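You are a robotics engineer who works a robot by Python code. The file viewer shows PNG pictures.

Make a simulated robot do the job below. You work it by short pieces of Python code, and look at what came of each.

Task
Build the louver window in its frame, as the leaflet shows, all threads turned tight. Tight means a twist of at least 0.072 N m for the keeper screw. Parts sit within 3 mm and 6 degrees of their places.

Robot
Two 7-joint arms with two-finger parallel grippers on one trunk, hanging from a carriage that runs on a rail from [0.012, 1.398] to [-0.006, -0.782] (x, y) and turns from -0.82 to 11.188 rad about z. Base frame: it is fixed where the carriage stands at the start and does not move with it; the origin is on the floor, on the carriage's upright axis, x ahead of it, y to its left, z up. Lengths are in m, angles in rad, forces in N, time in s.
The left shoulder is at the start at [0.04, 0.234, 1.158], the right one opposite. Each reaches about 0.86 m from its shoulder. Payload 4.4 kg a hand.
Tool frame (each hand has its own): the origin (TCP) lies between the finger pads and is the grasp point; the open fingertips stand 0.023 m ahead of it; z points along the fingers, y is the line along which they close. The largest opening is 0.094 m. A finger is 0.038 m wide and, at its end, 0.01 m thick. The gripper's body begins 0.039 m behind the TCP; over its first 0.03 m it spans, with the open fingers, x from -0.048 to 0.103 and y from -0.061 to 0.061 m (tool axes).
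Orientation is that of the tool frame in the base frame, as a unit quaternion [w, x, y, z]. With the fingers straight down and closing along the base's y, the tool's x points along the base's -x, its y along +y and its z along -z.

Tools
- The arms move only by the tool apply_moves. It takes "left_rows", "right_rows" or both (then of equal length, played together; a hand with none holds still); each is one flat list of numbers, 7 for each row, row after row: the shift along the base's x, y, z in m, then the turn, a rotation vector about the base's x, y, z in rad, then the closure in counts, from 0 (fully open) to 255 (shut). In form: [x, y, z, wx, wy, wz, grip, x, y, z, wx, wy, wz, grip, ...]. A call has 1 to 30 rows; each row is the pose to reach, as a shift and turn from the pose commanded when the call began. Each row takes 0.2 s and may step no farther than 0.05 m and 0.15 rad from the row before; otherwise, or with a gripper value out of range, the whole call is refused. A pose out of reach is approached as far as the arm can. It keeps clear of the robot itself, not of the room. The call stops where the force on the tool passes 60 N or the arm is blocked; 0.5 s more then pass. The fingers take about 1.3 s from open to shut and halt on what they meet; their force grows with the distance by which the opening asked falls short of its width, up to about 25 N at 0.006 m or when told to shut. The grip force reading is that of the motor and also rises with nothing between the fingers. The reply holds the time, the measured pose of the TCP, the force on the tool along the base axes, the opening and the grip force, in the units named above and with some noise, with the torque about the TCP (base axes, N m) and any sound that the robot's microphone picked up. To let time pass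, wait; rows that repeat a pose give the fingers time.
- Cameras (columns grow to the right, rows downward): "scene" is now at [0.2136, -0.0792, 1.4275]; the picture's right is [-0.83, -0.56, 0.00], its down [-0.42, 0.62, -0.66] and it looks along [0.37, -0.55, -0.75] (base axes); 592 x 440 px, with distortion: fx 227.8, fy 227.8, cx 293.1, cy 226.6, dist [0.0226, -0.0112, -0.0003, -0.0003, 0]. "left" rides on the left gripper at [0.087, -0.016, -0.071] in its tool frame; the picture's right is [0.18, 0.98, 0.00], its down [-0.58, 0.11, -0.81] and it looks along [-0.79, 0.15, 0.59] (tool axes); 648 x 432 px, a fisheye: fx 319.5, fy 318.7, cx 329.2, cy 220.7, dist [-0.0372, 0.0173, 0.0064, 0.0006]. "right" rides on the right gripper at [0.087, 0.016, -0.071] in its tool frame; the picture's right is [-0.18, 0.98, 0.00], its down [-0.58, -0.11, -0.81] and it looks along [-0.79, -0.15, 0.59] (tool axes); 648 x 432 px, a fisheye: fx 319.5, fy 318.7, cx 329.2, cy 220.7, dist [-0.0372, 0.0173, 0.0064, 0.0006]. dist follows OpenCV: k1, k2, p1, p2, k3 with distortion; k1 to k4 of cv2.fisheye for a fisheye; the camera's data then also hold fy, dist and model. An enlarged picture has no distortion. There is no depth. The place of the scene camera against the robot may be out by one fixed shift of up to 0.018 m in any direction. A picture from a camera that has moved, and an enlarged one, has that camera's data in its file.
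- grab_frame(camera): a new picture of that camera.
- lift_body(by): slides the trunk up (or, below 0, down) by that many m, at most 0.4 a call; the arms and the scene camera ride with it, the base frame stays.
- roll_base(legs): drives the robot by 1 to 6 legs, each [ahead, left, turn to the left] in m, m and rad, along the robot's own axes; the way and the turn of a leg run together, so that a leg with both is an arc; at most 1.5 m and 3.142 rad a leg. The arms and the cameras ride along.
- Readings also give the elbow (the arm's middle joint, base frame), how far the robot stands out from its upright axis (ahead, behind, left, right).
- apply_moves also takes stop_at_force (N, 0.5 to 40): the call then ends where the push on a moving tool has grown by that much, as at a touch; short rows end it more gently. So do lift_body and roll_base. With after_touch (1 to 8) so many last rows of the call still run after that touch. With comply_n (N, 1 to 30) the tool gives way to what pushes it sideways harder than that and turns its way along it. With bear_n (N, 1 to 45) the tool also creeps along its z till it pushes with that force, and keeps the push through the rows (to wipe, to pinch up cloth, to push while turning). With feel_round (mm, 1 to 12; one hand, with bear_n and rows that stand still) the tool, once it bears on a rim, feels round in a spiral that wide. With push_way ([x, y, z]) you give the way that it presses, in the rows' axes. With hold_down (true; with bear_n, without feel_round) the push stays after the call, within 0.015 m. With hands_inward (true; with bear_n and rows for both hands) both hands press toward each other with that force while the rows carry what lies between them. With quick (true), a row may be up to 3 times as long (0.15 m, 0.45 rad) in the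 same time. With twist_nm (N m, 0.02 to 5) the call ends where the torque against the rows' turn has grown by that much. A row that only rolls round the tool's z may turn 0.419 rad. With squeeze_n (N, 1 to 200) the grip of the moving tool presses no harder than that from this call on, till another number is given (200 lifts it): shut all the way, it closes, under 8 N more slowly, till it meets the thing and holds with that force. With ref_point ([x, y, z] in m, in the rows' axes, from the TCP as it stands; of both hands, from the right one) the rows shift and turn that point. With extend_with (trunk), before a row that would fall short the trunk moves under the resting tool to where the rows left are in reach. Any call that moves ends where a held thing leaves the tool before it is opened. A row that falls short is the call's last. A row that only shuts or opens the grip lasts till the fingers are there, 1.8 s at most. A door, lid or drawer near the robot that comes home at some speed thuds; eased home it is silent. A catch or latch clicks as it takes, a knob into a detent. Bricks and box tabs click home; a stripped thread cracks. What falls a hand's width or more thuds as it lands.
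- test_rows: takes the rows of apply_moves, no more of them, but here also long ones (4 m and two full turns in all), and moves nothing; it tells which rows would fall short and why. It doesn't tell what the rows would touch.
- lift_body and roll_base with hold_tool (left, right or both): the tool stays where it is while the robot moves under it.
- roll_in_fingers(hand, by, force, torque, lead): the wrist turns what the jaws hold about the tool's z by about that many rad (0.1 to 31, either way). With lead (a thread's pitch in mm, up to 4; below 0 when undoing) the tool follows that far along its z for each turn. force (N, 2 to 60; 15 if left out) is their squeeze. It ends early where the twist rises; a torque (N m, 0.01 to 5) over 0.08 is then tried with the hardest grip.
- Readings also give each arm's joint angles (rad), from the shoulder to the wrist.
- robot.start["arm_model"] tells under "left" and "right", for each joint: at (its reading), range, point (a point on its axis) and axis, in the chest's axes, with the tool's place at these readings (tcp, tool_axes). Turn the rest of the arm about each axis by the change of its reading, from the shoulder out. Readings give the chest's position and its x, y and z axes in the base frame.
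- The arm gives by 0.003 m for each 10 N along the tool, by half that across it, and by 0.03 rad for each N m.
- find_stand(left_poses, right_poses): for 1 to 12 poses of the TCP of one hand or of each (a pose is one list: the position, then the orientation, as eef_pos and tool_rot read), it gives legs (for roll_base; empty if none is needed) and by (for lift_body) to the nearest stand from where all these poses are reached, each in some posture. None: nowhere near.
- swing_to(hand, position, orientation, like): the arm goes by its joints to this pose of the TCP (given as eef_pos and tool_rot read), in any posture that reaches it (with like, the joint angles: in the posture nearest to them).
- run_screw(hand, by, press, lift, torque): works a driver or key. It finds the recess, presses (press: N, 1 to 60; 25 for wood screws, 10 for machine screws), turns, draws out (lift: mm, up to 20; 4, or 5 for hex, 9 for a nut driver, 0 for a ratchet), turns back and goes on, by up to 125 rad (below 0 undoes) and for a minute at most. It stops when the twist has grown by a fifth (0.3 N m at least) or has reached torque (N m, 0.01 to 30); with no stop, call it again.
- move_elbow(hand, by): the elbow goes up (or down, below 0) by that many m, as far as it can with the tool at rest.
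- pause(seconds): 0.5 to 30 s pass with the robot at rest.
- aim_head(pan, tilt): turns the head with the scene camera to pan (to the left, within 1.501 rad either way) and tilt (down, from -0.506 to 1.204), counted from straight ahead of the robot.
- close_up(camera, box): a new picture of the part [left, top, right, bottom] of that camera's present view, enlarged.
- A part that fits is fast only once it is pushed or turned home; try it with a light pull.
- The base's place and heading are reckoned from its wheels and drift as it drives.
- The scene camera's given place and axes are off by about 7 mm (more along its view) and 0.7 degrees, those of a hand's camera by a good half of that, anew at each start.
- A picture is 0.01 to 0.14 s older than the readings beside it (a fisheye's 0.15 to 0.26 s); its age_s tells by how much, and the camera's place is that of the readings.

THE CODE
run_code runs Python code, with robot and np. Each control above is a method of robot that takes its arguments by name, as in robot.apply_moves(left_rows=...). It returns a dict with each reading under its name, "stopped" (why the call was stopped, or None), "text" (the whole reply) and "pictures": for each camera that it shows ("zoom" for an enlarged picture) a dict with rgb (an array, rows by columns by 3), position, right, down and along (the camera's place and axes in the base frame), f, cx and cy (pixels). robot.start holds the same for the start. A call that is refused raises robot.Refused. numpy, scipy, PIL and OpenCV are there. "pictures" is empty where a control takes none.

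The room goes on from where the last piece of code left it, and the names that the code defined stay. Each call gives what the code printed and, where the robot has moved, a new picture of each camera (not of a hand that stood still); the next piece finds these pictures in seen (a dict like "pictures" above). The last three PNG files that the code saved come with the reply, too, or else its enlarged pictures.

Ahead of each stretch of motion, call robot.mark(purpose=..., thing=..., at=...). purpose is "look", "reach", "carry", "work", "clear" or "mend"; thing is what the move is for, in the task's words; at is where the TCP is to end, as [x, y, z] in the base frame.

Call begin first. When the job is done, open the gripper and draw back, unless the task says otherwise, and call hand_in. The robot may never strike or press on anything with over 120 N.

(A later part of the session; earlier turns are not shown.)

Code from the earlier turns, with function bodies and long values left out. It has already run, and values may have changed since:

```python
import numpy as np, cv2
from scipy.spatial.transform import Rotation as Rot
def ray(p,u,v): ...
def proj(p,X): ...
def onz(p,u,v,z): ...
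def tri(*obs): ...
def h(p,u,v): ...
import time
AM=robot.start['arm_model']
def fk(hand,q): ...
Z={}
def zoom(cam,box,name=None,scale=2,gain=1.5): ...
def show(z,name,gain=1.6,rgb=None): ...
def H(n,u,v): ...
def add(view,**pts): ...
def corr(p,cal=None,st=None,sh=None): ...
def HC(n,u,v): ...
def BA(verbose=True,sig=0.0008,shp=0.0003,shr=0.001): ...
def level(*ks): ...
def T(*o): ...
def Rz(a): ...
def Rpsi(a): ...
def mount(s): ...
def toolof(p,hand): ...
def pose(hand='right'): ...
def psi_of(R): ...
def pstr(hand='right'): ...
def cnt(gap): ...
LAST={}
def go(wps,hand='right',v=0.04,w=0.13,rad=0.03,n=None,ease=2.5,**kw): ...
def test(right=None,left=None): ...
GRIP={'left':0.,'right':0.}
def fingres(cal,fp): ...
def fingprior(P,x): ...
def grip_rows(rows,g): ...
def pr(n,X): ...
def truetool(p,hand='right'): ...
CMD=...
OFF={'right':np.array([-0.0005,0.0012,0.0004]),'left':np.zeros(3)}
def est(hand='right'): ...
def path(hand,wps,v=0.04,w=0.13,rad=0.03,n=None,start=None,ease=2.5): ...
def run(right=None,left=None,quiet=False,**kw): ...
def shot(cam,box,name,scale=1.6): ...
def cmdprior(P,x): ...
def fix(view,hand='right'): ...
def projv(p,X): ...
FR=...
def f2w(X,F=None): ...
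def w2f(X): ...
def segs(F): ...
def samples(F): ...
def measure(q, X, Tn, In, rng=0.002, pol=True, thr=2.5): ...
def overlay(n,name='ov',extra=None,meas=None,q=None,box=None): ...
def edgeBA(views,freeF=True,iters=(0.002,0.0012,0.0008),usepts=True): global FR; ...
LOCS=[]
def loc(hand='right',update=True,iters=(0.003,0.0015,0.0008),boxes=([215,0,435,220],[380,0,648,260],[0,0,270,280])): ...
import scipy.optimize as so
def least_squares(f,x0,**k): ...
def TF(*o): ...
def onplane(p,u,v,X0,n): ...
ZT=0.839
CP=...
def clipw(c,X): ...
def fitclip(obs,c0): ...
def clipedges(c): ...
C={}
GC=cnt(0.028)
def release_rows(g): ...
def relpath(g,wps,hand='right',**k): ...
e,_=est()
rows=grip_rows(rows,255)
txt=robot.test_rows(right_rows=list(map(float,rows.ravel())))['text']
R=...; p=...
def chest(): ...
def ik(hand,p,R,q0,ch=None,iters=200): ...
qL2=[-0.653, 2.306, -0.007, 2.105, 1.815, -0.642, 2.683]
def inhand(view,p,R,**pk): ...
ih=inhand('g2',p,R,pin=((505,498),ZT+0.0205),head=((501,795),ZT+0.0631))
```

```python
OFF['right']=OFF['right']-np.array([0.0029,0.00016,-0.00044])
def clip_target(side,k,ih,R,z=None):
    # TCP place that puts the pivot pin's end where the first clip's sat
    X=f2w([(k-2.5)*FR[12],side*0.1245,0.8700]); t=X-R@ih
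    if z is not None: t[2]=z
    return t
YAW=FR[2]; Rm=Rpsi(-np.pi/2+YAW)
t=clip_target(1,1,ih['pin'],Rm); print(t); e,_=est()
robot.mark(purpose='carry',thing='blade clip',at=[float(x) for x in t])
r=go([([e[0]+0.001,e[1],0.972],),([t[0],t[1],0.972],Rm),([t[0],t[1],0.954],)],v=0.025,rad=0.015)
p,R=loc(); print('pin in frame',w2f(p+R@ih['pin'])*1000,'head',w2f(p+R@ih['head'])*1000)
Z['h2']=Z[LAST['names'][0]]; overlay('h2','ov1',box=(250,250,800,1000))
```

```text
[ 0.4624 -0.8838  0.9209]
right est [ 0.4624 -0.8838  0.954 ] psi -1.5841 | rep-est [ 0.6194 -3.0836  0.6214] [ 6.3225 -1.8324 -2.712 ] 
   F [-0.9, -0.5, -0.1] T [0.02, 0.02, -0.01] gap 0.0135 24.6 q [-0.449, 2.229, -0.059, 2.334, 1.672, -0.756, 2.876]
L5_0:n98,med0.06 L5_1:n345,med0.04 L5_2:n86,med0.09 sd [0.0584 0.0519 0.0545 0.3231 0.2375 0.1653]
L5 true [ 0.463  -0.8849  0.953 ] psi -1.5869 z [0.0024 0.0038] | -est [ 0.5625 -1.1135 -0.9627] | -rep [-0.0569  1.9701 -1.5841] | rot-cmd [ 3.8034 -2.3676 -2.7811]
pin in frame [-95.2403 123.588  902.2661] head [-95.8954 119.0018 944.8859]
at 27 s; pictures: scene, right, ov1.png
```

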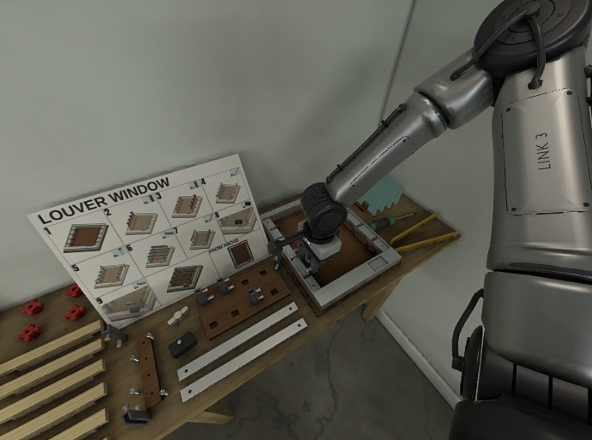

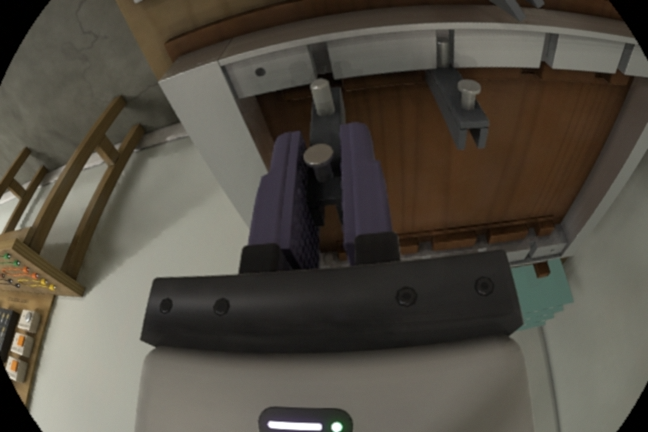

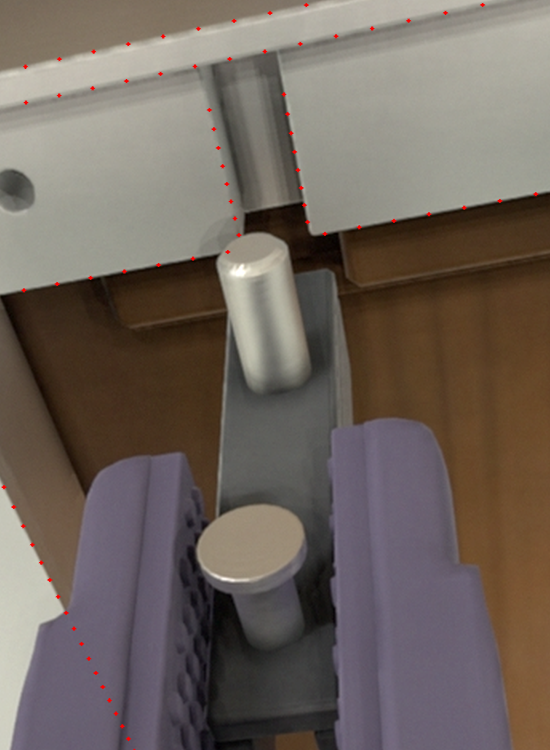

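```python
def lower(d,zend,force=4,v=0.005,lead=0.003,**kw):
    e,_=est(); t=e+np.r_[d[0],d[1],0]
    rows=path('right',[(t-[0,0,lead],),([t[0],t[1],zend],)],v=v,rad=0.001,ease=1.0)
    return run(rows,stop_at_force=force,**kw)
robot.mark(purpose='carry',thing='blade clip',at=[0.4624,-0.8846,0.9205])
r=lower([-0.0006,0.0003],0.9198); p,R=loc(); print('pin in frame',w2f(p+R@ih['pin'])*1000,'head',w2f(p+R@ih['head'])*1000)
Z['h2']=Z[LAST['names'][0]]; overlay('h2','ov1',box=(250,250,800,1000))
```

```text
aim was [ 0.4624 -0.8846  0.9198]
right est [ 0.4632 -0.8853  0.946 ] psi -1.5841 | rep-est [0. 0. 0.] [ 4.3418 -1.0379 -3.6788] 
   F [0.1, -0.6, -0.2] T [-0.05, 0.03, -0.01] gap 0.0135 25.5 q [-0.48, 2.231, -0.047, 2.33, 1.651, -0.745, 2.899]
>> stopped in row 4 (right hand): the force on the tool changed by as much as was asked; the commanded pose now lies on the row's line, as far along as the tool got ["stopped in row 4 (right hand): the force on the tool changed by as much as was asked; the commanded pose now lies on the row's line, as far along as the tool got"]
L6_0:n99,med0.06 L6_1:n333,med0.04 L6_2:n90,med0.09 sd [0.0578 0.0519 0.053  0.3392 0.2408 0.1582]
L6 true [ 0.4635 -0.8834  0.9469] psi -1.5878 z [0.0029 0.0025] | -est [0.2897 1.8816 0.8502] | -rep [0.2897 1.8816 0.8502] | rot-cmd [ 2.5039 -2.901  -3.7519]
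pin in frame [-94.7042 125.0153 896.056 ] head [-95.3871 120.4848 938.6813]
at 28 s; pictures: scene, right, ov1.png
```

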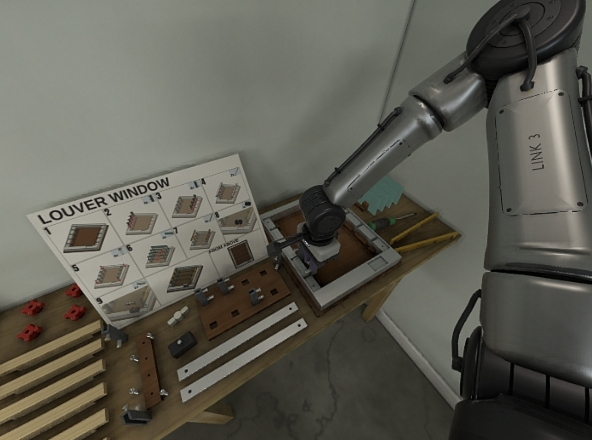

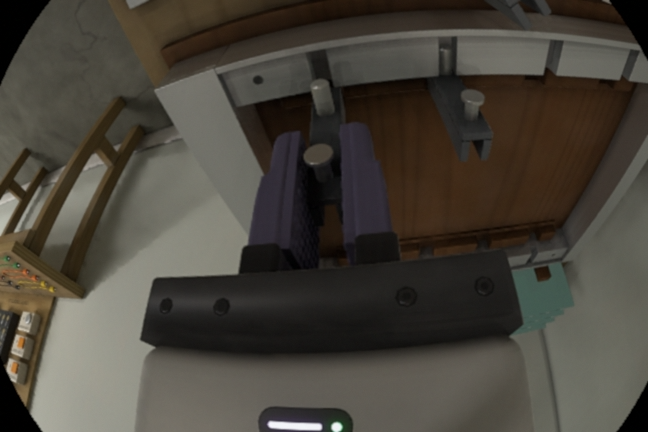

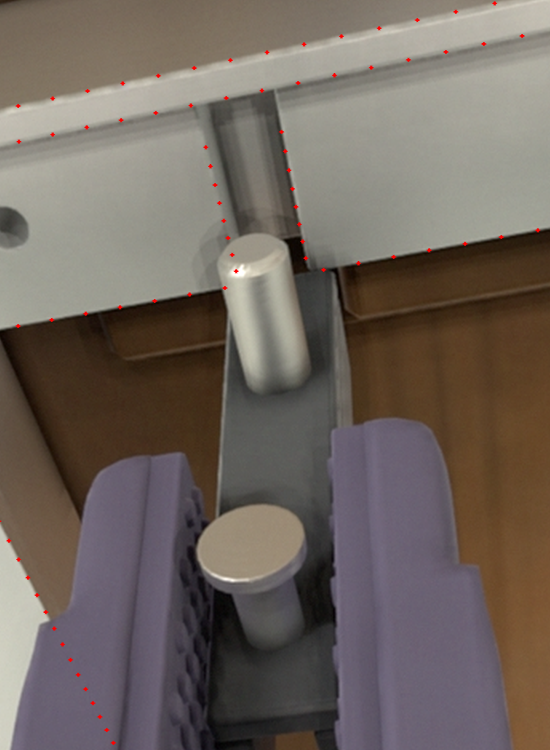

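```python
def lower(d,zend,force=4,v=0.005,lead=-0.0002,**kw):
    e,_=est(); t=e+np.r_[d[0],d[1],0]
    n=int(np.ceil((t[2]-lead-zend)/v)); zs=np.linspace(t[2]-lead,zend,n+1)
    rows=np.array([np.r_[t[:2]-e[:2],z_-e[2],0,0,0,GRIP['right']] for z_ in zs])
    return run(rows,stop_at_force=force,**kw)
r=lower([-0.0012,-0.0014],0.9198); p,R=loc(); print('pin in frame',w2f(p+R@ih['pin'])*1000,'head',w2f(p+R@ih['head'])*1000)
Z['h2']=Z[LAST['names'][0]]; overlay('h2','ov1',box=(250,250,800,1000))
```

```text
aim was [ 0.4623 -0.8848  0.9198]
right est [ 0.4594 -0.888   0.9232] psi -1.5841 | rep-est [0. 0. 0.] [ 7.2414 -2.475  -4.3156] 
   F [1.0, -0.2, 1.4] T [0.03, -0.03, 0.0] gap 0.0135 24.8 q [-0.555, 2.215, -0.042, 2.321, 1.562, -0.71, 2.951]
>> stopped in row 7 (right hand): the force on the tool changed by as much as was asked; the commanded pose now lies on the row's line, as far along as the tool got ["stopped in row 7 (right hand): the force on the tool changed by as much as was asked; the commanded pose now lies on the row's line, as far along as the tool got"]
L7_0:n83,med0.04 L7_1:n247,med0.03 L7_2:n78,med0.05 sd [0.0691 0.059  0.0564 0.4556 0.2939 0.1687]
L7 true [ 0.4621 -0.8864  0.9235] psi -1.5872 z [0.0043 0.0062] | -est [2.6925 1.5408 0.311 ] | -rep [2.6925 1.5408 0.311 ] | rot-cmd [ 6.2525 -4.2879 -3.1054]
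pin in frame [-95.9598 122.1666 872.8283] head [-96.6969 117.4753 915.4353]
at 30 s; pictures: scene, right, ov1.png
```

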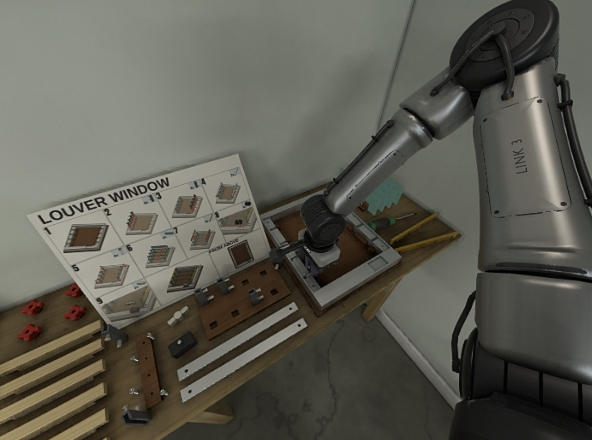

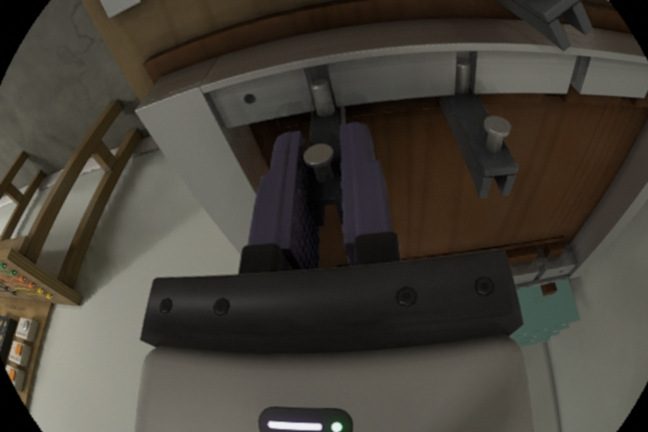

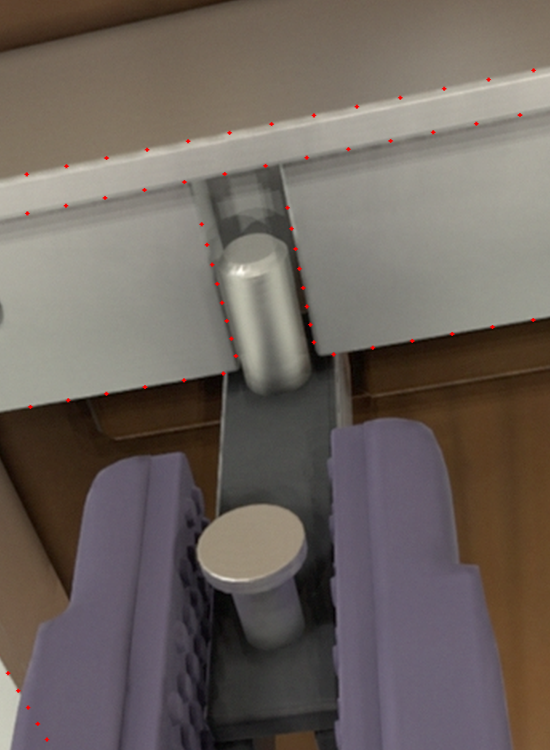

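```python
r=lower([0.0,0.002],0.9195,v=0.003); p,R=loc(); print('pin in frame',w2f(p+R@ih['pin'])*1000,'head',w2f(p+R@ih['head'])*1000)
Z['h2']=Z[LAST['names'][0]]; overlay('h2','ov1',box=(250,250,800,1000))
```

```text
aim was [ 0.4621 -0.8844  0.9195]
right est [ 0.4608 -0.8861  0.9197] psi -1.5841 | rep-est [0. 0. 0.] [ 6.6182 -2.7342 -2.9271] 
   F [0.2, -0.4, 0.5] T [-0.06, -0.02, -0.04] gap 0.0135 25.2 q [-0.578, 2.218, -0.028, 2.318, 1.55, -0.707, 2.969]
>> stopped in row 3 (right hand): the force on the tool changed by as much as was asked; the commanded pose now lies on the row's line, as far along as the tool got ["stopped in row 3 (right hand): the force on the tool changed by as much as was asked; the commanded pose now lies on the row's line, as far along as the tool got"]
L8_0:n80,med0.04 L8_1:n256,med0.04 L8_2:n67,med0.03 sd [0.0596 0.0592 0.0534 0.4549 0.2806 0.162 ]
L8 true [ 0.4621 -0.8842  0.92  ] psi -1.5866 z [0.0043 0.005 ] | -est [1.3447 1.8632 0.3447] | -rep [1.3447 1.8632 0.3447] | rot-cmd [ 5.0364 -4.2923 -2.4812]
pin in frame [-96.0123 124.3584 869.2835] head [-96.7474 119.7185 911.8962]
at 32 s; pictures: scene, right, ov1.png
```

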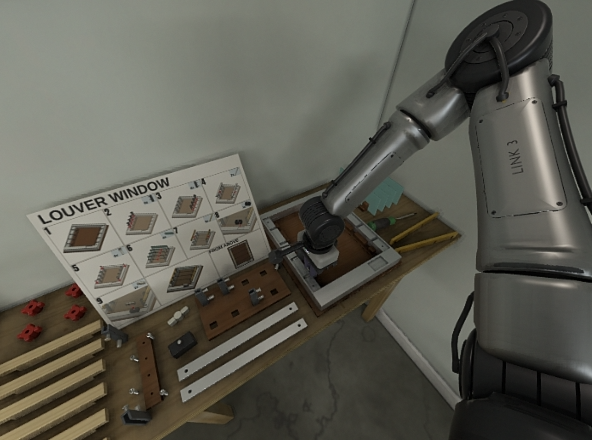

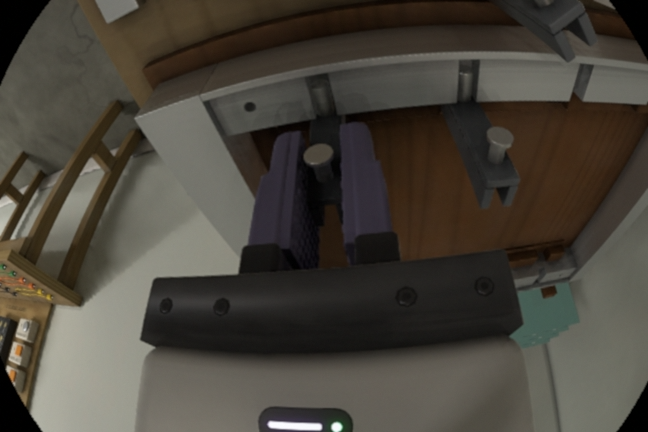

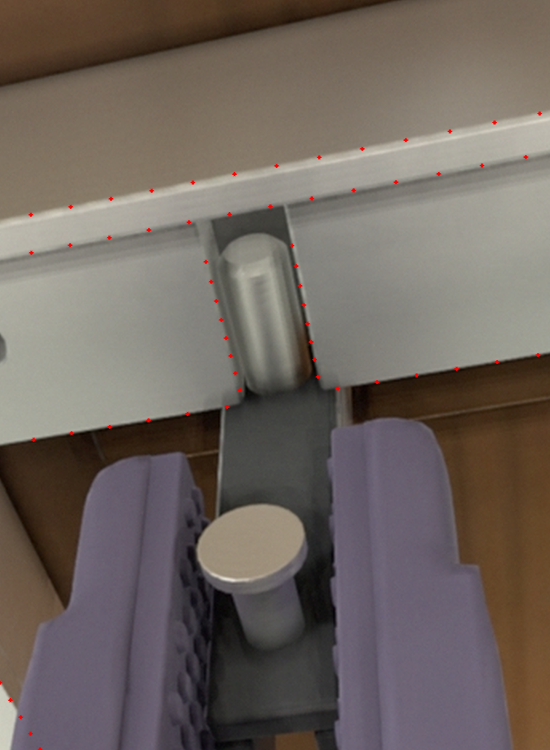

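```python
def next_clip(c,ps,zt=0.972,via=(),g=GC,v=0.025):
    e,Re=est(); 
    rows=relpath(g,[([e[0],e[1],zt],)]+list(via)+[([c[0],c[1],zt],ps),([c[0],c[1],0.9106],)],v=v,rad=0.02)
    rows=grip_rows(rows,255); txt=robot.test_rows(right_rows=list(map(float,rows.ravel())))['text']; print(len(rows),txt)
    if txt.startswith('every'):
        robot.mark(purpose='reach',thing='blade clip',at=[float(c[0]),float(c[1]),0.9106]); return run(rows)
r=next_clip(C[3],C[3][2]-np.pi); p,R=loc(); Z['g3']=Z[LAST['names'][0]]; overlay('g3','ov1',box=(250,250,800,1000))
```

```text
14 every row is in reach
right est [ 0.5475 -0.8268  0.9106] psi -0.8923 | rep-est [-2.1896 -1.5521  0.7683] [ 6.5752  2.8981 -2.004 ] 
   F [-0.2, -0.3, 0.2] T [-0.02, -0.01, -0.01] gap 0.0135 25.3 q [-0.857, 2.309, 0.286, 2.018, 1.787, -0.761, 2.11]
L9_0:n33,med0.06 L9_1:n50,med0.08 L9_2:n195,med0.05 sd [0.1028 0.1168 0.0725 0.645  0.4267 0.2728]
L9 true [ 0.5459 -0.8274  0.9121] psi -0.8946 z [-0.0031  0.0055] | -est [-1.5932 -0.527   1.5311] | -rep [0.5964 1.0252 0.7628] | rot-cmd [ 5.5028  3.0969 -2.3384]
at 36 s; pictures: scene, right, ov1.png
```

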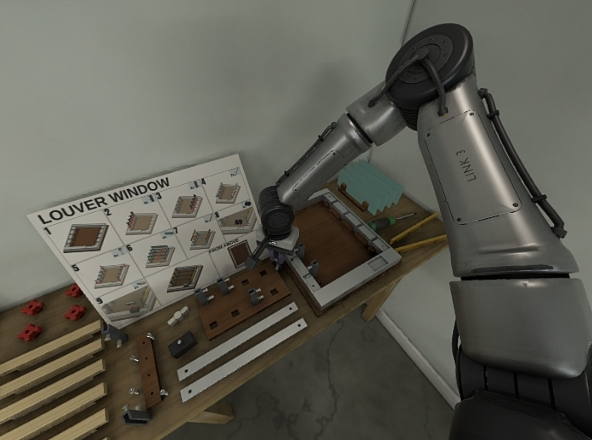

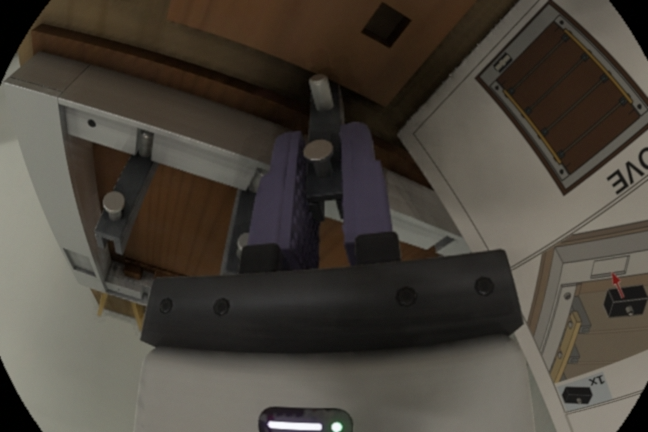

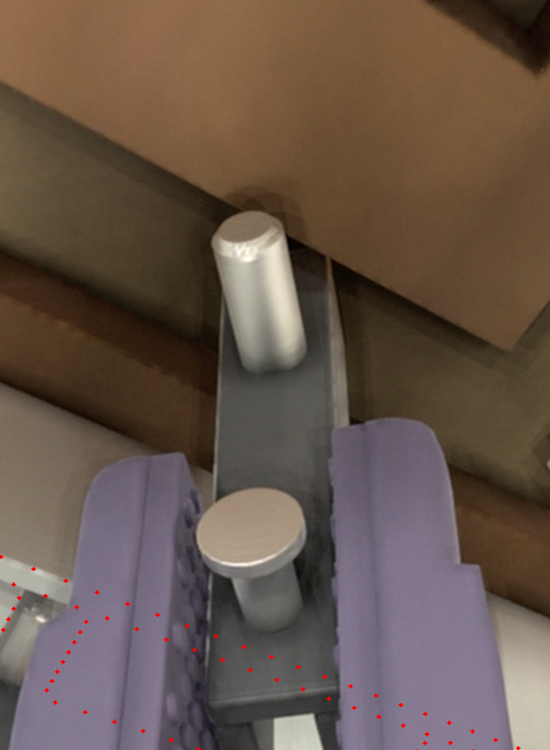

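```python
ih=inhand('g3',p,R,pin=((499,476),ZT+0.0205),head=((500,778),ZT+0.0631))
def rotfix(w,hand='right'): CMD[hand][1]=Rot.from_rotvec(w).as_matrix()@CMD[hand][1]
rotfix([0.004,-0.001,-0.002])
def state(p,R):
    a=w2f(p+R@ih['pin'])*1000; print('pin in frame',a,'head',w2f(p+R@ih['head'])*1000); return a/1000
def carry_clip(side,k,Rm,via=(),zt=0.972,v=0.025,w=0.13):
    t=clip_target(side,k,ih['pin'],Rm); t[1]-=side*0.0015; e,_=est(); zh=0.903+ih['pin'][2]
    robot.mark(purpose='carry',thing='blade clip',at=[float(x) for x in t])
    rows=path('right',[([e[0],e[1],zt],)]+list(via)+[([t[0],t[1],zt],Rm),([t[0],t[1],zh],)],v=v,w=w,rad=0.015)
    txt=robot.test_rows(right_rows=list(map(float,rows.ravel())))['text']; print(len(rows),txt); assert txt.startswith('every')
    run(rows); return loc()
def clip_down(side,k,p,R):
    a=state(p,R); d=Rz(YAW)@[(k-2.5)*FR[12]-a[0],side*0.1228-a[1],0]
    r=lower(d,p[2]+0.8748-a[2],lead=0.002); p,R=loc(); state(p,R); return r,p,R
def clip_seat(side,k,p,R):
    a=state(p,R); d=Rz(YAW)@[(k-2.5)*FR[12]-a[0],side*0.1243-a[1],0]
    r=lower(d,p[2]+0.8688-a[2],v=0.003,lead=0.0008); p,R=loc(); state(p,R); return r,p,R
def look(n='h',box=(250,250,800,1000)): Z[n]=Z[LAST['names'][0]]; overlay(n,'ov1',box=box)
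p,R=carry_clip(1,3,Rm); a=state(p,R)
if abs(a[0]-0.032)<0.004 and abs(a[1]-0.123)<0.004:
    r,p,R=clip_down(1,3,p,R)
look()
```

```text
pin [ 0.5305 -0.8083  0.8595] [24.16   -0.1369 52.7825]
head [ 0.534  -0.8131  0.9021] [18.5432 -0.3584 10.1464]
11 every row is in reach
right est [ 0.5908 -0.8885  0.9558] psi -1.5841 | rep-est [-1.7761 -0.9216 -2.373 ] [4.6757 0.8486 1.2449] 
   F [-0.2, -0.3, -0.6] T [0.02, 0.0, -0.02] gap 0.0135 25.1 q [-0.689, 2.239, 0.162, 1.89, 1.963, -0.857, 2.482]
L10_0:n102,med0.07 L10_1:n168,med0.07 L10_2:n256,med0.05 sd [0.0519 0.0678 0.024  0.3528 0.1759 0.1777]
L10 true [ 0.5907 -0.8875  0.9546] psi -1.5826 z [0.0005 0.0039] | -est [-0.1078  1.0109 -1.1555] | -rep [1.6683 1.9324 1.2174] | rot-cmd [ 3.9455 -0.5133  1.4585]
pin in frame [ 31.8871 124.2177 901.9403] head [ 31.6543 118.4321 944.5537]
pin in frame [ 31.8871 124.2177 901.9403] head [ 31.6543 118.4321 944.5537]
right est [ 0.5908 -0.889   0.9275] psi -1.5841 | rep-est [-0.1332 -0.6423 -0.7176] [6.133  0.0087 3.1951] 
   F [-0.3, -0.4, 0.1] T [0.01, -0.02, -0.01] gap 0.0135 25.1 q [-0.764, 2.241, 0.171, 1.873, 1.936, -0.801, 2.494]
L11_0:n76,med0.09 L11_1:n110,med0.07 L11_2:n198,med0.05 sd [0.0594 0.0737 0.0257 0.4618 0.2192 0.1849]
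L11 true [ 0.5916 -0.8895  0.9283] psi -1.5811 z [-0.0007  0.0048] | -est [ 0.8283 -0.5581  0.8104] | -rep [0.9615 0.0842 1.5279] | rot-cmd [4.8305 0.7417 3.0219]
pin in frame [ 32.7303 122.2983 875.6318] head [ 32.5605 116.4755 918.2404]
at 40 s; pictures: scene, right, ov1.png
```

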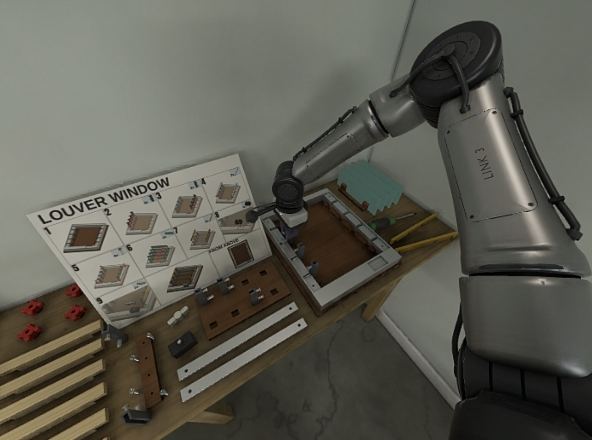

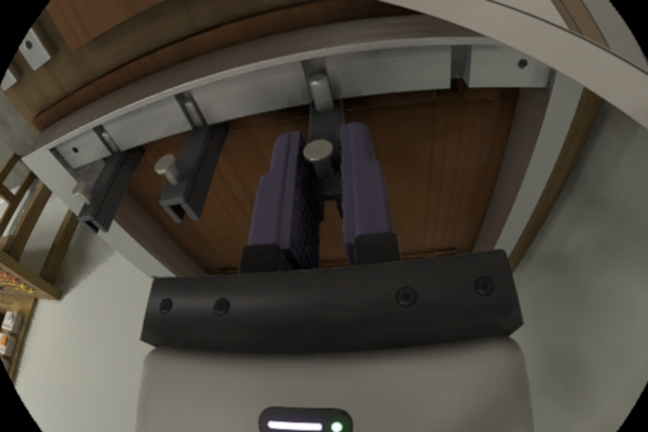

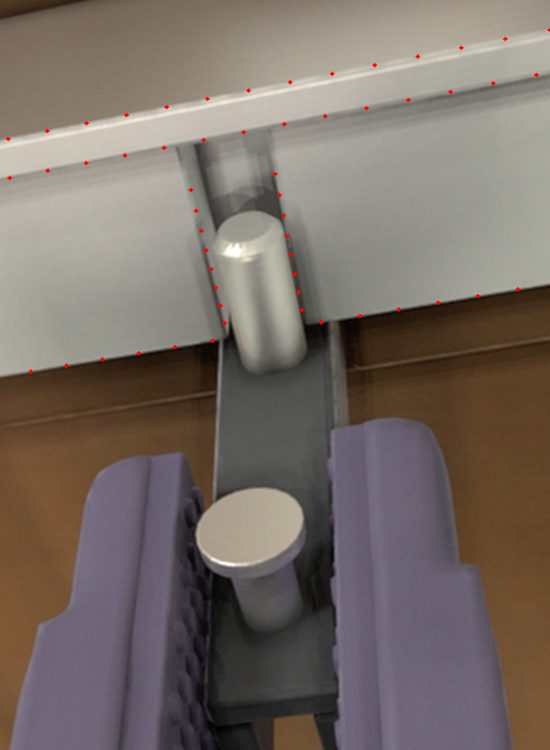

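```python
def clip_seat(side,k,p,R,vv=0.1243):
    a=state(p,R); d=Rz(YAW)@[(k-2.5)*FR[12]-a[0],side*vv-a[1],0]
    r=lower(d,p[2]+0.8688-a[2],v=0.003,lead=0.0008); p,R=loc(); state(p,R); return r,p,R
r,p,R=clip_seat(1,3,p,R,0.1240); look()
```

```text
pin in frame [ 32.7303 122.2983 875.6318] head [ 32.5605 116.4755 918.2404]
right est [ 0.5909 -0.8878  0.9215] psi -1.5841 | rep-est [ 0.6592 -2.1665  0.4868] [5.3822 1.0782 4.2177] 
   F [-0.7, -0.2, 0.3] T [-0.01, -0.01, 0.04] gap 0.0135 25.0 q [-0.78, 2.244, 0.173, 1.871, 1.929, -0.789, 2.501]
L12_0:n77,med0.09 L12_1:n115,med0.08 L12_2:n214,med0.06 sd [0.0582 0.0712 0.0245 0.4608 0.2155 0.1793]
L12 true [ 0.591  -0.8881  0.9238] psi -1.5806 z [0.0012 0.0044] | -est [ 0.1566 -0.2793  2.348 ] | -rep [-0.5026  1.8872  1.8611] | rot-cmd [ 4.4081 -1.2546  3.451 ]
pin in frame [ 32.2549 123.7021 871.138 ] head [ 32.0022 117.8959 913.7485]
at 41 s; pictures: scene, right, ov1.png
```

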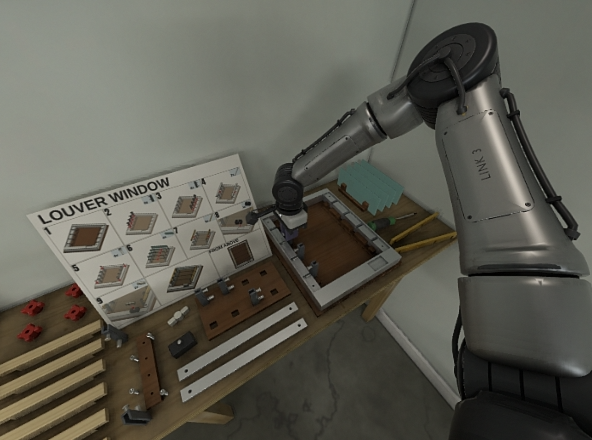

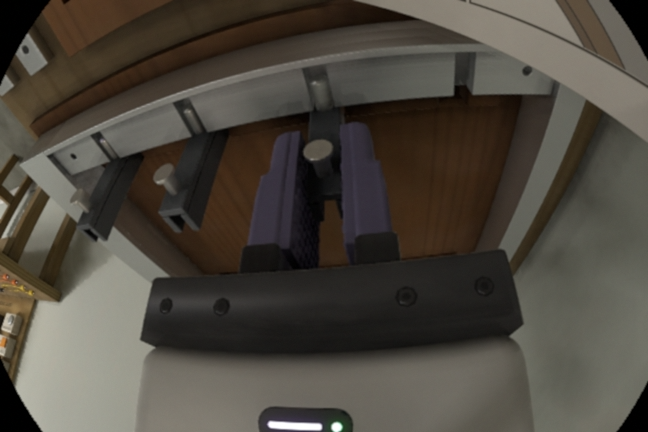

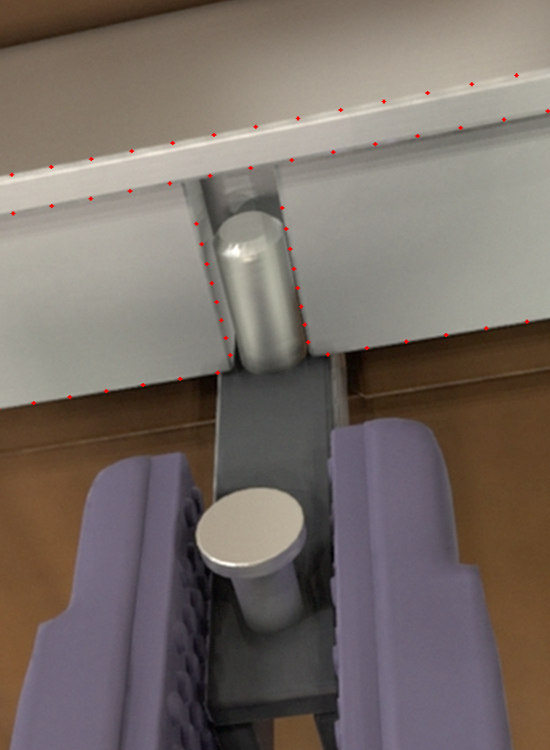

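```python
p,R=loc(); state(p,R); print(Z[LAST['names'][0]]['age_s'],LAST['r']['time_s'])
def clipfit_inhand(view,picks):
    z=Z[view]; p_,R_=truetool(z); L={'pin':(0.0238,0,0.0205),'head':(0.0195,0,0.0631),'bot':(0.0079,0.0066,0.0003),'top':(0.0079,0.0066,0.0737)}
    def res(x):
        out=[]
        for k,uv in picks.items():
            a,b,hh=L[k]; hh=hh-0.0631; X=np.array([x[0]+a*np.cos(x[2])-hh*np.sin(x[2]),b+x[3],x[1]-hh*np.cos(x[2])-a*np.sin(x[2])])
            o,d=ray(*HC(view,*uv)); out.append(np.cross(p_+R_@X-o,d)*1000)
        return np.r_[np.concatenate(out),x[3]*2000]
    s=so.least_squares(res,[0,0.009,0,0]); print(view,s.x*1000,np.round(np.linalg.norm(s.fun[:-1].reshape(-1,3),axis=1),2))
clipfit_inhand('h2',dict(pin=(505,498),head=(501,795),bot=(583,521),top=(585,965)))
clipfit_inhand('g3',dict(pin=(499,476),head=(500,778),bot=(577,500),top=(583,950)))
look()
```

```text
L13_0:n83,med0.09 L13_1:n115,med0.07 L13_2:n198,med0.05 sd [0.0542 0.0705 0.0253 0.4502 0.2091 0.1801]
L13 true [ 0.591  -0.8881  0.9238] psi -1.5806 z [0.0013 0.0041] | -est [-0.0144 -0.0004 -0.0151] | -rep [-0.517   1.8868  1.8461] | rot-cmd [ 4.1461 -1.2612  3.4876]
pin in frame [ 32.2402 123.6876 871.1165] head [ 31.9872 117.8926 913.7285]
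0.185 41.3
h2 [  0.9955   5.2056 -11.8501   0.0668] [0.58 0.25 0.41 0.91]
g3 [2.3676 6.1829 6.0482 0.0242] [0.42 0.48 0.12 0.86]
at 41 s; pictures: ov1.png
```

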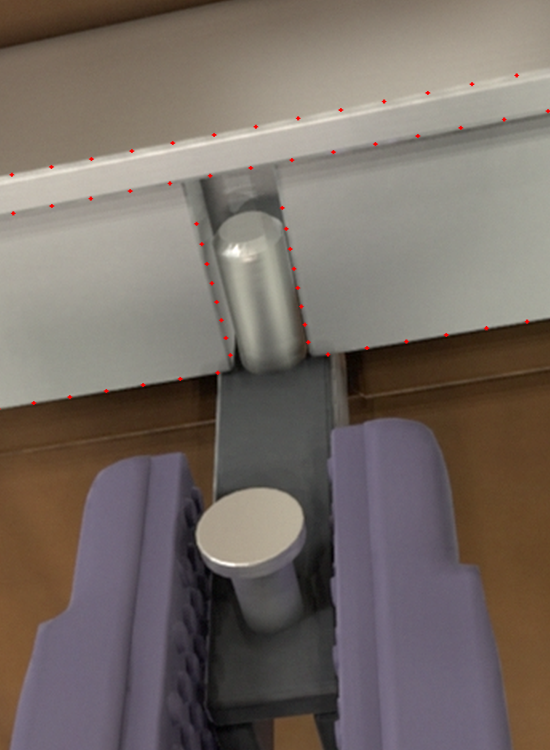

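```python
r=lower([0,0.0002],p[2]-0.0035,v=0.002,lead=0.001,force=3); p,R=loc(); state(p,R); look(box=(350,300,700,700))
```

```text
aim was [ 0.591  -0.8879  0.9203]
right est [ 0.5915 -0.8898  0.9219] psi -1.5841 | rep-est [0. 0. 0.] [5.1052 1.1354 4.1236] 
   F [-0.4, -0.6, 0.0] T [-0.03, 0.0, 0.06] gap 0.0135 24.7 q [-0.78, 2.244, 0.173, 1.871, 1.929, -0.789, 2.501]
>> stopped in row 3 (right hand): the force on the tool changed by as much as was asked; the commanded pose now lies on the row's line, as far along as the tool got ["stopped in row 3 (right hand): the force on the tool changed by as much as was asked; the commanded pose now lies on the row's line, as far along as the tool got"]
L14_0:n74,med0.09 L14_1:n110,med0.08 L14_2:n209,med0.05 sd [0.0518 0.0735 0.0264 0.4727 0.2059 0.1744]
L14 true [ 0.5911 -0.888   0.9222] psi -1.5808 z [0.0014 0.0034] | -est [-0.3854  1.7713  0.3629] | -rep [-0.3854  1.7713  0.3629] | rot-cmd [ 3.4031 -1.3728  3.3151]
pin in frame [ 32.3694 123.7164 869.5402] head [ 32.1102 117.953  912.1565]
at 42 s; pictures: scene, ov1.png
```

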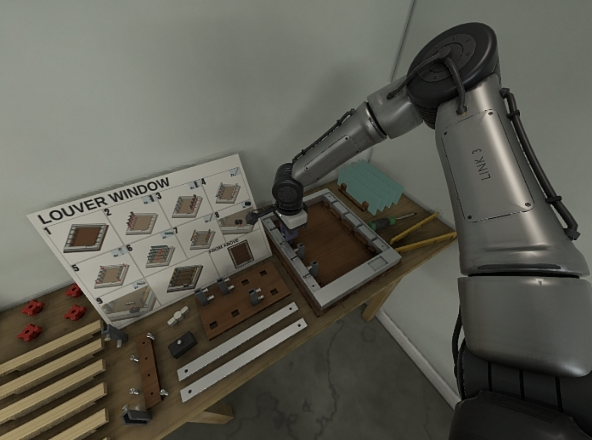

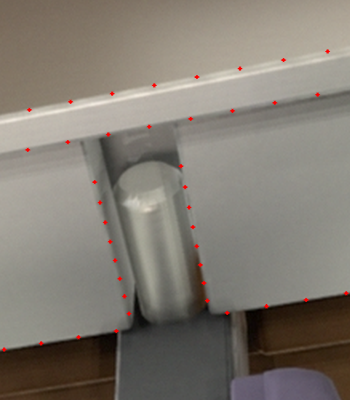

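```python
rotfix([0.003,-0.001,0.002])
e,_=est()
rows=relpath(GC,[([e[0],e[1],0.98],),([0.3877,-0.4451,0.99],0.246),([0.3877,-0.4451,0.965],)],v=0.04,rad=0.03)
txt=robot.test_rows(right_rows=list(map(float,rows.ravel())))['text']; print(len(rows),txt); assert txt.startswith('every')
robot.mark(purpose='reach',thing='blade clip',at=[0.3877,-0.4451,0.965])
r=run(rows)
shot('right',[215,0,435,220],'r7_a',2); shot('right',[30,0,290,260],'r7_b',2); shot('scene',[95,280,215,430],'s7_a',2)
```

```text
20 right hand would fall short: row 13, 14, 15, 16, 17, 18, 19, 20 (row 13: joint 1, 2 at its end (1 is at the shoulder); short by 0.014 m and 0.052 rad; another posture of the arm reaches the last pose; with extend_with the robot looks for a place from which the rows are in reach)
Traceback (most recent call last):
  File "code50", line 5, in <module>
    txt=robot.test_rows(right_rows=list(map(float,rows.ravel())))['text']; print(len(rows),txt); assert txt.startswith('every')
                                                                                                        ~~~~~~~~~~~~~~^^^^^^^^^
AssertionError
at 42 s; pictures: scene
```

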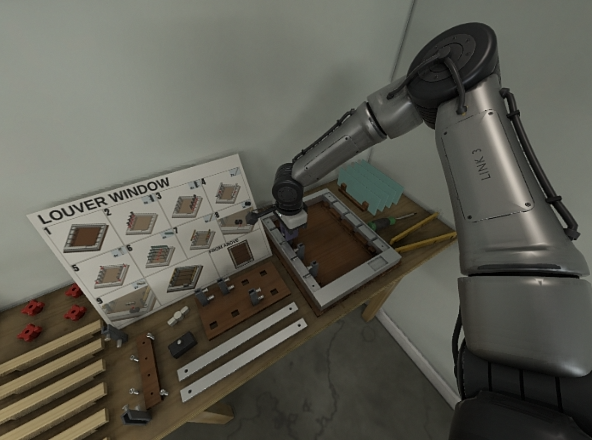

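```python
RG={h_:np.array(AM[h_]['range']) for h_ in AM}
def postures(hand,p,R,ch=None,n=60,seed=0,marg=0.03):
    rs=np.random.RandomState(seed); rg=RG[hand]; out=[]
    for _ in range(n):
        q0=rg[:,0]+rs.rand(7)*(rg[:,1]-rg[:,0]); q,el=ik(hand,p,R,q0,ch,iters=120)
        c,Rc=ch or chest(); x,Rx,_,_=fk(hand,q)
        if np.linalg.norm(Rc@x+c-p)>1e-3 or np.abs(Rc@Rx-R).max()>1e-2: continue
        mid=rg.mean(1); q=(q-mid+np.pi)%(2*np.pi)-np.pi+mid
        if np.all(q>rg[:,0]+marg) and np.all(q<rg[:,1]-marg): out.append((q,el))
    return sorted(out,key=lambda a:a[1][2])
t=time.time()
for n,p_,ps in [('C8',[0.388,-0.445,0.911],0.246),('C7',[0.567,-0.425,0.911],-0.14),('L4',[0.655,-0.889,0.92],1.56),('R1',[0.46,-1.085,0.92],1.56),('R4',[0.652,-1.088,0.92],1.56)]:
    print(n)
    o=postures('right',np.array(p_),Rpsi(ps),n=90)
    for q,el in o[::max(1,len(o)//7)]: print('  ',np.round(q,2),np.round(el,2))
print(time.time()-t)
```

```text
C8
   [ 0.99  0.1  -1.11  1.69 -2.15  1.97 -1.61] [ 0.42 -0.75  0.96]
   [ 1.03  0.11 -1.15  1.69  1.04 -1.93  1.55] [ 0.43 -0.75  0.97]
   [ 1.15  0.16 -1.3   1.69  1.17 -1.8   1.62] [ 0.45 -0.76  1.01]
   [ 1.19  0.17 -1.35  1.69 -1.93  1.75 -1.5 ] [ 0.46 -0.76  1.02]
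   [ 1.29  0.18 -1.47  1.69 -1.84  1.65 -1.47] [ 0.47 -0.76  1.06]
   [ 1.33  0.18 -1.52  1.69 -1.8   1.6  -1.46] [ 0.47 -0.76  1.07]
   [ 1.51  0.17 -1.74  1.69  1.49 -1.4   1.72] [ 0.48 -0.75  1.13]
   [ 1.72  0.11 -1.99  1.69 -1.46  1.16 -1.43] [ 0.47 -0.73  1.2 ]
   [ 2.05 -0.13 -2.41  1.69 -0.99  0.73 -1.62] [ 0.41 -0.67  1.3 ]
   [ 2.13 -0.23 -2.53  1.69  2.4  -0.61  1.36] [ 0.37 -0.65  1.33]
C7
   [ 0.97 -0.15 -0.5   1.06 -2.78  1.97 -2.01] [ 0.39 -0.68  0.97]
   [ 1.07 -0.02 -0.8   1.06 -2.43  1.88 -1.84] [ 0.42 -0.71  1.  ]
   [ 1.14  0.03 -0.97  1.06 -2.25  1.8  -1.76] [ 0.44 -0.72  1.02]
   [ 1.2   0.07 -1.09  1.06  1.02 -1.75  1.42] [ 0.45 -0.73  1.03]
   [ 1.23  0.08 -1.16  1.06  1.08 -1.71  1.44] [ 0.45 -0.73  1.04]
   [ 1.35  0.12 -1.4   1.06 -1.83  1.58 -1.65] [ 0.47 -0.74  1.08]
   [ 1.48  0.12 -1.67  1.06 -1.59  1.43 -1.63] [ 0.47 -0.73  1.12]
   [ 1.77 -0.01 -2.3   1.06  2.16 -1.08  1.41] [ 0.45 -0.7   1.21]
L4
   [ 1.01 -0.18  1.02  1.61  2.15  1.97  0.86] [ 0.41 -0.71  0.97]
   [ 0.68  0.95 -0.45  1.61  1.09 -1.88 -0.82] [ 0.4  -1.08  1.  ]
   [ 1.16 -0.25  1.23  1.61  1.97  1.8   0.77] [ 0.41 -0.68  1.02]
   [ 0.92  1.11 -0.88  1.61 -1.84  1.67  2.4 ] [ 0.41 -1.11  1.06]
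   [ 1.2   1.17 -1.28  1.61 -1.71  1.52  2.43] [ 0.42 -1.11  1.1 ]
   [ 1.88  1.12 -2.21  1.61 -1.44  1.2   2.44] [ 0.43 -1.1   1.2 ]
   [ 1.88 -0.13  2.22  1.61  1.22  0.98  0.75] [ 0.45 -0.7   1.25]
   [-0.9   2.38  0.16  1.61 -0.92  0.77  2.22] [ 0.45 -1.01  1.3 ]
R1
   [-0.61  0.95  0.83  2.13  1.19 -1.92 -1.06] [ 0.17 -1.21  0.98]
   [-0.75  1.02  0.88  2.13  1.25 -1.81 -1.02] [ 0.17 -1.22  1.01]
   [-1.07  1.13  1.02  2.13 -1.79  1.61  2.18] [ 0.17 -1.24  1.08]
   [ 1.67  0.08  1.87  2.13  1.65  1.26 -0.18] [ 0.49 -0.78  1.18]
   [ 0.45  2.   -1.06  2.13 -1.5   0.9   2.23] [ 0.24 -1.22  1.28]
   [-0.21  2.28 -0.8   2.13 -1.11  0.42  2.02] [ 0.32 -1.12  1.37]
   [-0.43  2.43 -0.8   2.13 -0.5   0.24  1.5 ] [ 0.36 -1.06  1.39]
   [-0.5   2.48 -0.81  2.13 -0.14  0.21  1.16] [ 0.37 -1.04  1.39]
R4
   [ 0.32  0.98  0.2   1.44 -2.26  1.97  1.78] [ 0.35 -1.12  0.97]
   [ 0.29  1.14  0.02  1.44  1.11 -1.82 -1.26] [ 0.34 -1.16  1.02]
   [ 0.31  1.27 -0.17  1.44  1.26 -1.68 -1.2 ] [ 0.34 -1.17  1.05]
   [1.35 0.14 1.53 1.44 1.8  1.61 0.44] [ 0.49 -0.81  1.08]
   [ 1.33  1.47 -1.52  1.44 -1.57  1.39  1.99] [ 0.35 -1.19  1.14]
   [ 1.87  0.29  2.14  1.44 -2.01 -1.   -2.63] [ 0.49 -0.85  1.25]
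   [-0.74  2.25 -0.28  1.44 -0.58  0.74  1.6 ] [ 0.41 -1.07  1.3 ]
3.834240436553955
at 42 s; pictures: none, as the robot has not moved
```

```python
qn=np.array(LAST['r']['right_joint angles']); c_,Rc_=chest()
def simswing(q0,q1,n=11,hand='right'):
    c_,Rc_=chest()
    for t in np.linspace(0,1,n):
        x,Rx,pts,_=fk(hand,q0+(q1-q0)*t); print('%.1f'%t,np.round(Rc_@x+c_,3),'z',np.round((Rc_@Rx)[:,2],2),'elbow',np.round(Rc_@pts[3]+c_,2),'wrist',np.round(Rc_@pts[5]+c_,2))
q0,_=ik('right',[0.55,-0.89,1.02],Rpsi(-1.2),qn); print(q0)
q1,_=ik('right',[0.388,-0.445,1.02],Rpsi(0.246),[1.5,0.17,-1.74,1.69,1.49,-1.4,1.72]); print(q1)
simswing(q0,q1)
for p_ in ([0.45,-0.95,1.02],[0.5,-1.0,1.02],[0.52,-1.08,1.02],[0.43,-0.9,1.05]):
    o=postures('right',np.array(p_),Rpsi(0.),n=100); o=[a for a in o if a[0][5]<0]; print(p_)
    for q,el in o[::max(1,len(o)//7)]: print('  ',np.round(q,2),np.round(el,2))
```

```text
[-0.4267  2.1718  0.1242  2.0381  1.9492 -1.0291  2.1653]
[ 1.6648  0.1875 -1.6108  1.7174  1.6589 -1.5351  1.7144]
0.0 [ 0.55 -0.89  1.02] z [-0. -0. -1.] elbow [ 0.36 -1.11  1.34] wrist [ 0.55 -0.89  1.18]
0.1 [ 0.552 -0.941  1.01 ] z [-0.    0.11 -0.99] elbow [ 0.33 -1.17  1.29] wrist [ 0.55 -0.96  1.17]
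0.2 [ 0.547 -0.957  0.979] z [-0.03  0.25 -0.97] elbow [ 0.31 -1.2   1.23] wrist [ 0.55 -1.    1.14]
0.3 [ 0.543 -0.935  0.942] z [-0.09  0.38 -0.92] elbow [ 0.31 -1.21  1.15] wrist [ 0.56 -1.    1.09]
0.4 [ 0.54  -0.878  0.913] z [-0.17  0.48 -0.86] elbow [ 0.34 -1.18  1.09] wrist [ 0.57 -0.96  1.05]
0.5 [ 0.535 -0.797  0.902] z [-0.26  0.53 -0.81] elbow [ 0.37 -1.14  1.04] wrist [ 0.58 -0.88  1.03]
0.6 [ 0.522 -0.706  0.912] z [-0.35  0.51 -0.79] elbow [ 0.42 -1.07  1.02] wrist [ 0.58 -0.79  1.04]
0.7 [ 0.497 -0.618  0.936] z [-0.4   0.42 -0.81] elbow [ 0.46 -0.99  1.02] wrist [ 0.56 -0.69  1.07]
0.8 [ 0.461 -0.542  0.967] z [-0.37  0.29 -0.88] elbow [ 0.49 -0.91  1.06] wrist [ 0.52 -0.59  1.11]
0.9 [ 0.422 -0.485  0.996] z [-0.24  0.14 -0.96] elbow [ 0.5  -0.83  1.12] wrist [ 0.46 -0.51  1.15]
1.0 [ 0.388 -0.445  1.02 ] z [-0. -0. -1.] elbow [ 0.48 -0.76  1.19] wrist [ 0.39 -0.45  1.18]
[0.45, -0.95, 1.02]
   [ 1.44 -0.37  1.36  2.35 -1.6  -1.77 -1.54] [ 0.41 -0.63  1.12]
   [ 1.96  1.69 -1.84  2.35  1.62 -1.69  1.1 ] [ 0.28 -1.22  1.14]
   [ 1.01  1.72 -0.98  2.35  1.66 -1.55  1.09] [ 0.27 -1.22  1.19]
   [ 0.67  1.77 -0.68  2.35  1.68 -1.46  1.08] [ 0.27 -1.22  1.22]
   [ 0.15  2.08 -0.4   2.35  1.8  -1.08  1.02] [ 0.27 -1.18  1.33]
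   [ 2.22 -0.25  2.08  2.35 -1.87 -0.93 -1.41] [ 0.38 -0.69  1.37]
   [-0.14  2.5  -0.45  2.35  2.13 -0.59  0.74] [ 0.29 -1.06  1.44]
   [ 2.61  0.07  2.42  2.35 -2.4  -0.44 -0.93] [ 0.34 -0.83  1.47]
[0.5, -1.0, 1.02]
   [ 2.35  1.75 -2.18  2.15  1.56 -1.78  0.87] [ 0.27 -1.22  1.12]
   [ 2.12  1.73 -1.98  2.15  1.58 -1.73  0.87] [ 0.27 -1.23  1.13]
   [ 1.71 -0.21  1.61  2.15 -1.67 -1.49 -1.49] [ 0.44 -0.68  1.21]
   [ 0.64  1.81 -0.71  2.15  1.7  -1.42  0.85] [ 0.26 -1.22  1.23]
   [ 0.15  2.08 -0.47  2.15  1.88 -1.07  0.77] [ 0.27 -1.18  1.33]
   [ 2.24 -0.06  2.09  2.15 -2.01 -0.88 -1.31] [ 0.41 -0.76  1.38]
   [-0.11  2.39 -0.5   2.15  2.17 -0.72  0.55] [ 0.29 -1.1   1.41]
   [ 2.54  0.16  2.33  2.15 -2.48 -0.55 -0.92] [ 0.37 -0.86  1.45]
   [ 2.81  0.46  2.52  2.15  2.79 -0.48  0.01] [ 0.32 -0.99  1.46]
[0.52, -1.08, 1.02]
   [ 2.14  1.82 -1.94  1.97  1.52 -1.79  0.6 ] [ 0.24 -1.23  1.11]
   [ 1.52  0.02  1.46  1.97 -1.57 -1.7  -1.56] [ 0.48 -0.76  1.14]
   [ 0.63  1.93 -0.82  1.97  1.78 -1.31  0.57] [ 0.24 -1.22  1.26]
   [ 0.59  1.94 -0.8   1.97  1.79 -1.29  0.56] [ 0.24 -1.22  1.26]
   [ 2.12  0.1   1.93  1.97 -1.99 -1.02 -1.41] [ 0.45 -0.8   1.34]
   [ 0.14  2.18 -0.66  1.97  2.05 -0.96  0.43] [ 0.26 -1.17  1.36]
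   [-0.    2.3  -0.66  1.97  2.2  -0.82  0.32] [ 0.27 -1.13  1.39]
   [ 2.92  0.65  2.42  1.97  2.6  -0.62 -0.  ] [ 0.31 -1.06  1.43]
   [ 2.59  0.36  2.25  1.97 -2.74 -0.59 -0.83] [ 0.37 -0.94  1.44]
[0.43, -0.9, 1.05]
   [ 0.35  1.47 -0.09  2.43  1.71 -1.82  1.33] [ 0.32 -1.2   1.13]
   [ 0.86  1.55 -0.65  2.43  1.72 -1.72  1.31] [ 0.32 -1.2   1.16]
   [ 1.44  1.56 -1.23  2.43  1.73 -1.71  1.31] [ 0.32 -1.2   1.16]
   [ 1.94  1.56 -1.74  2.43  1.73 -1.7   1.31] [ 0.32 -1.2   1.17]
   [-0.34  1.59  0.53  2.43  1.73 -1.68  1.31] [ 0.32 -1.2   1.17]
   [-0.22  1.6   0.41  2.43  1.73 -1.67  1.31] [ 0.32 -1.2   1.17]
   [ 0.03  2.11 -0.13  2.43  1.88 -1.11  1.17] [ 0.29 -1.16  1.35]
at 42 s; pictures: none, as the robot has not moved
```

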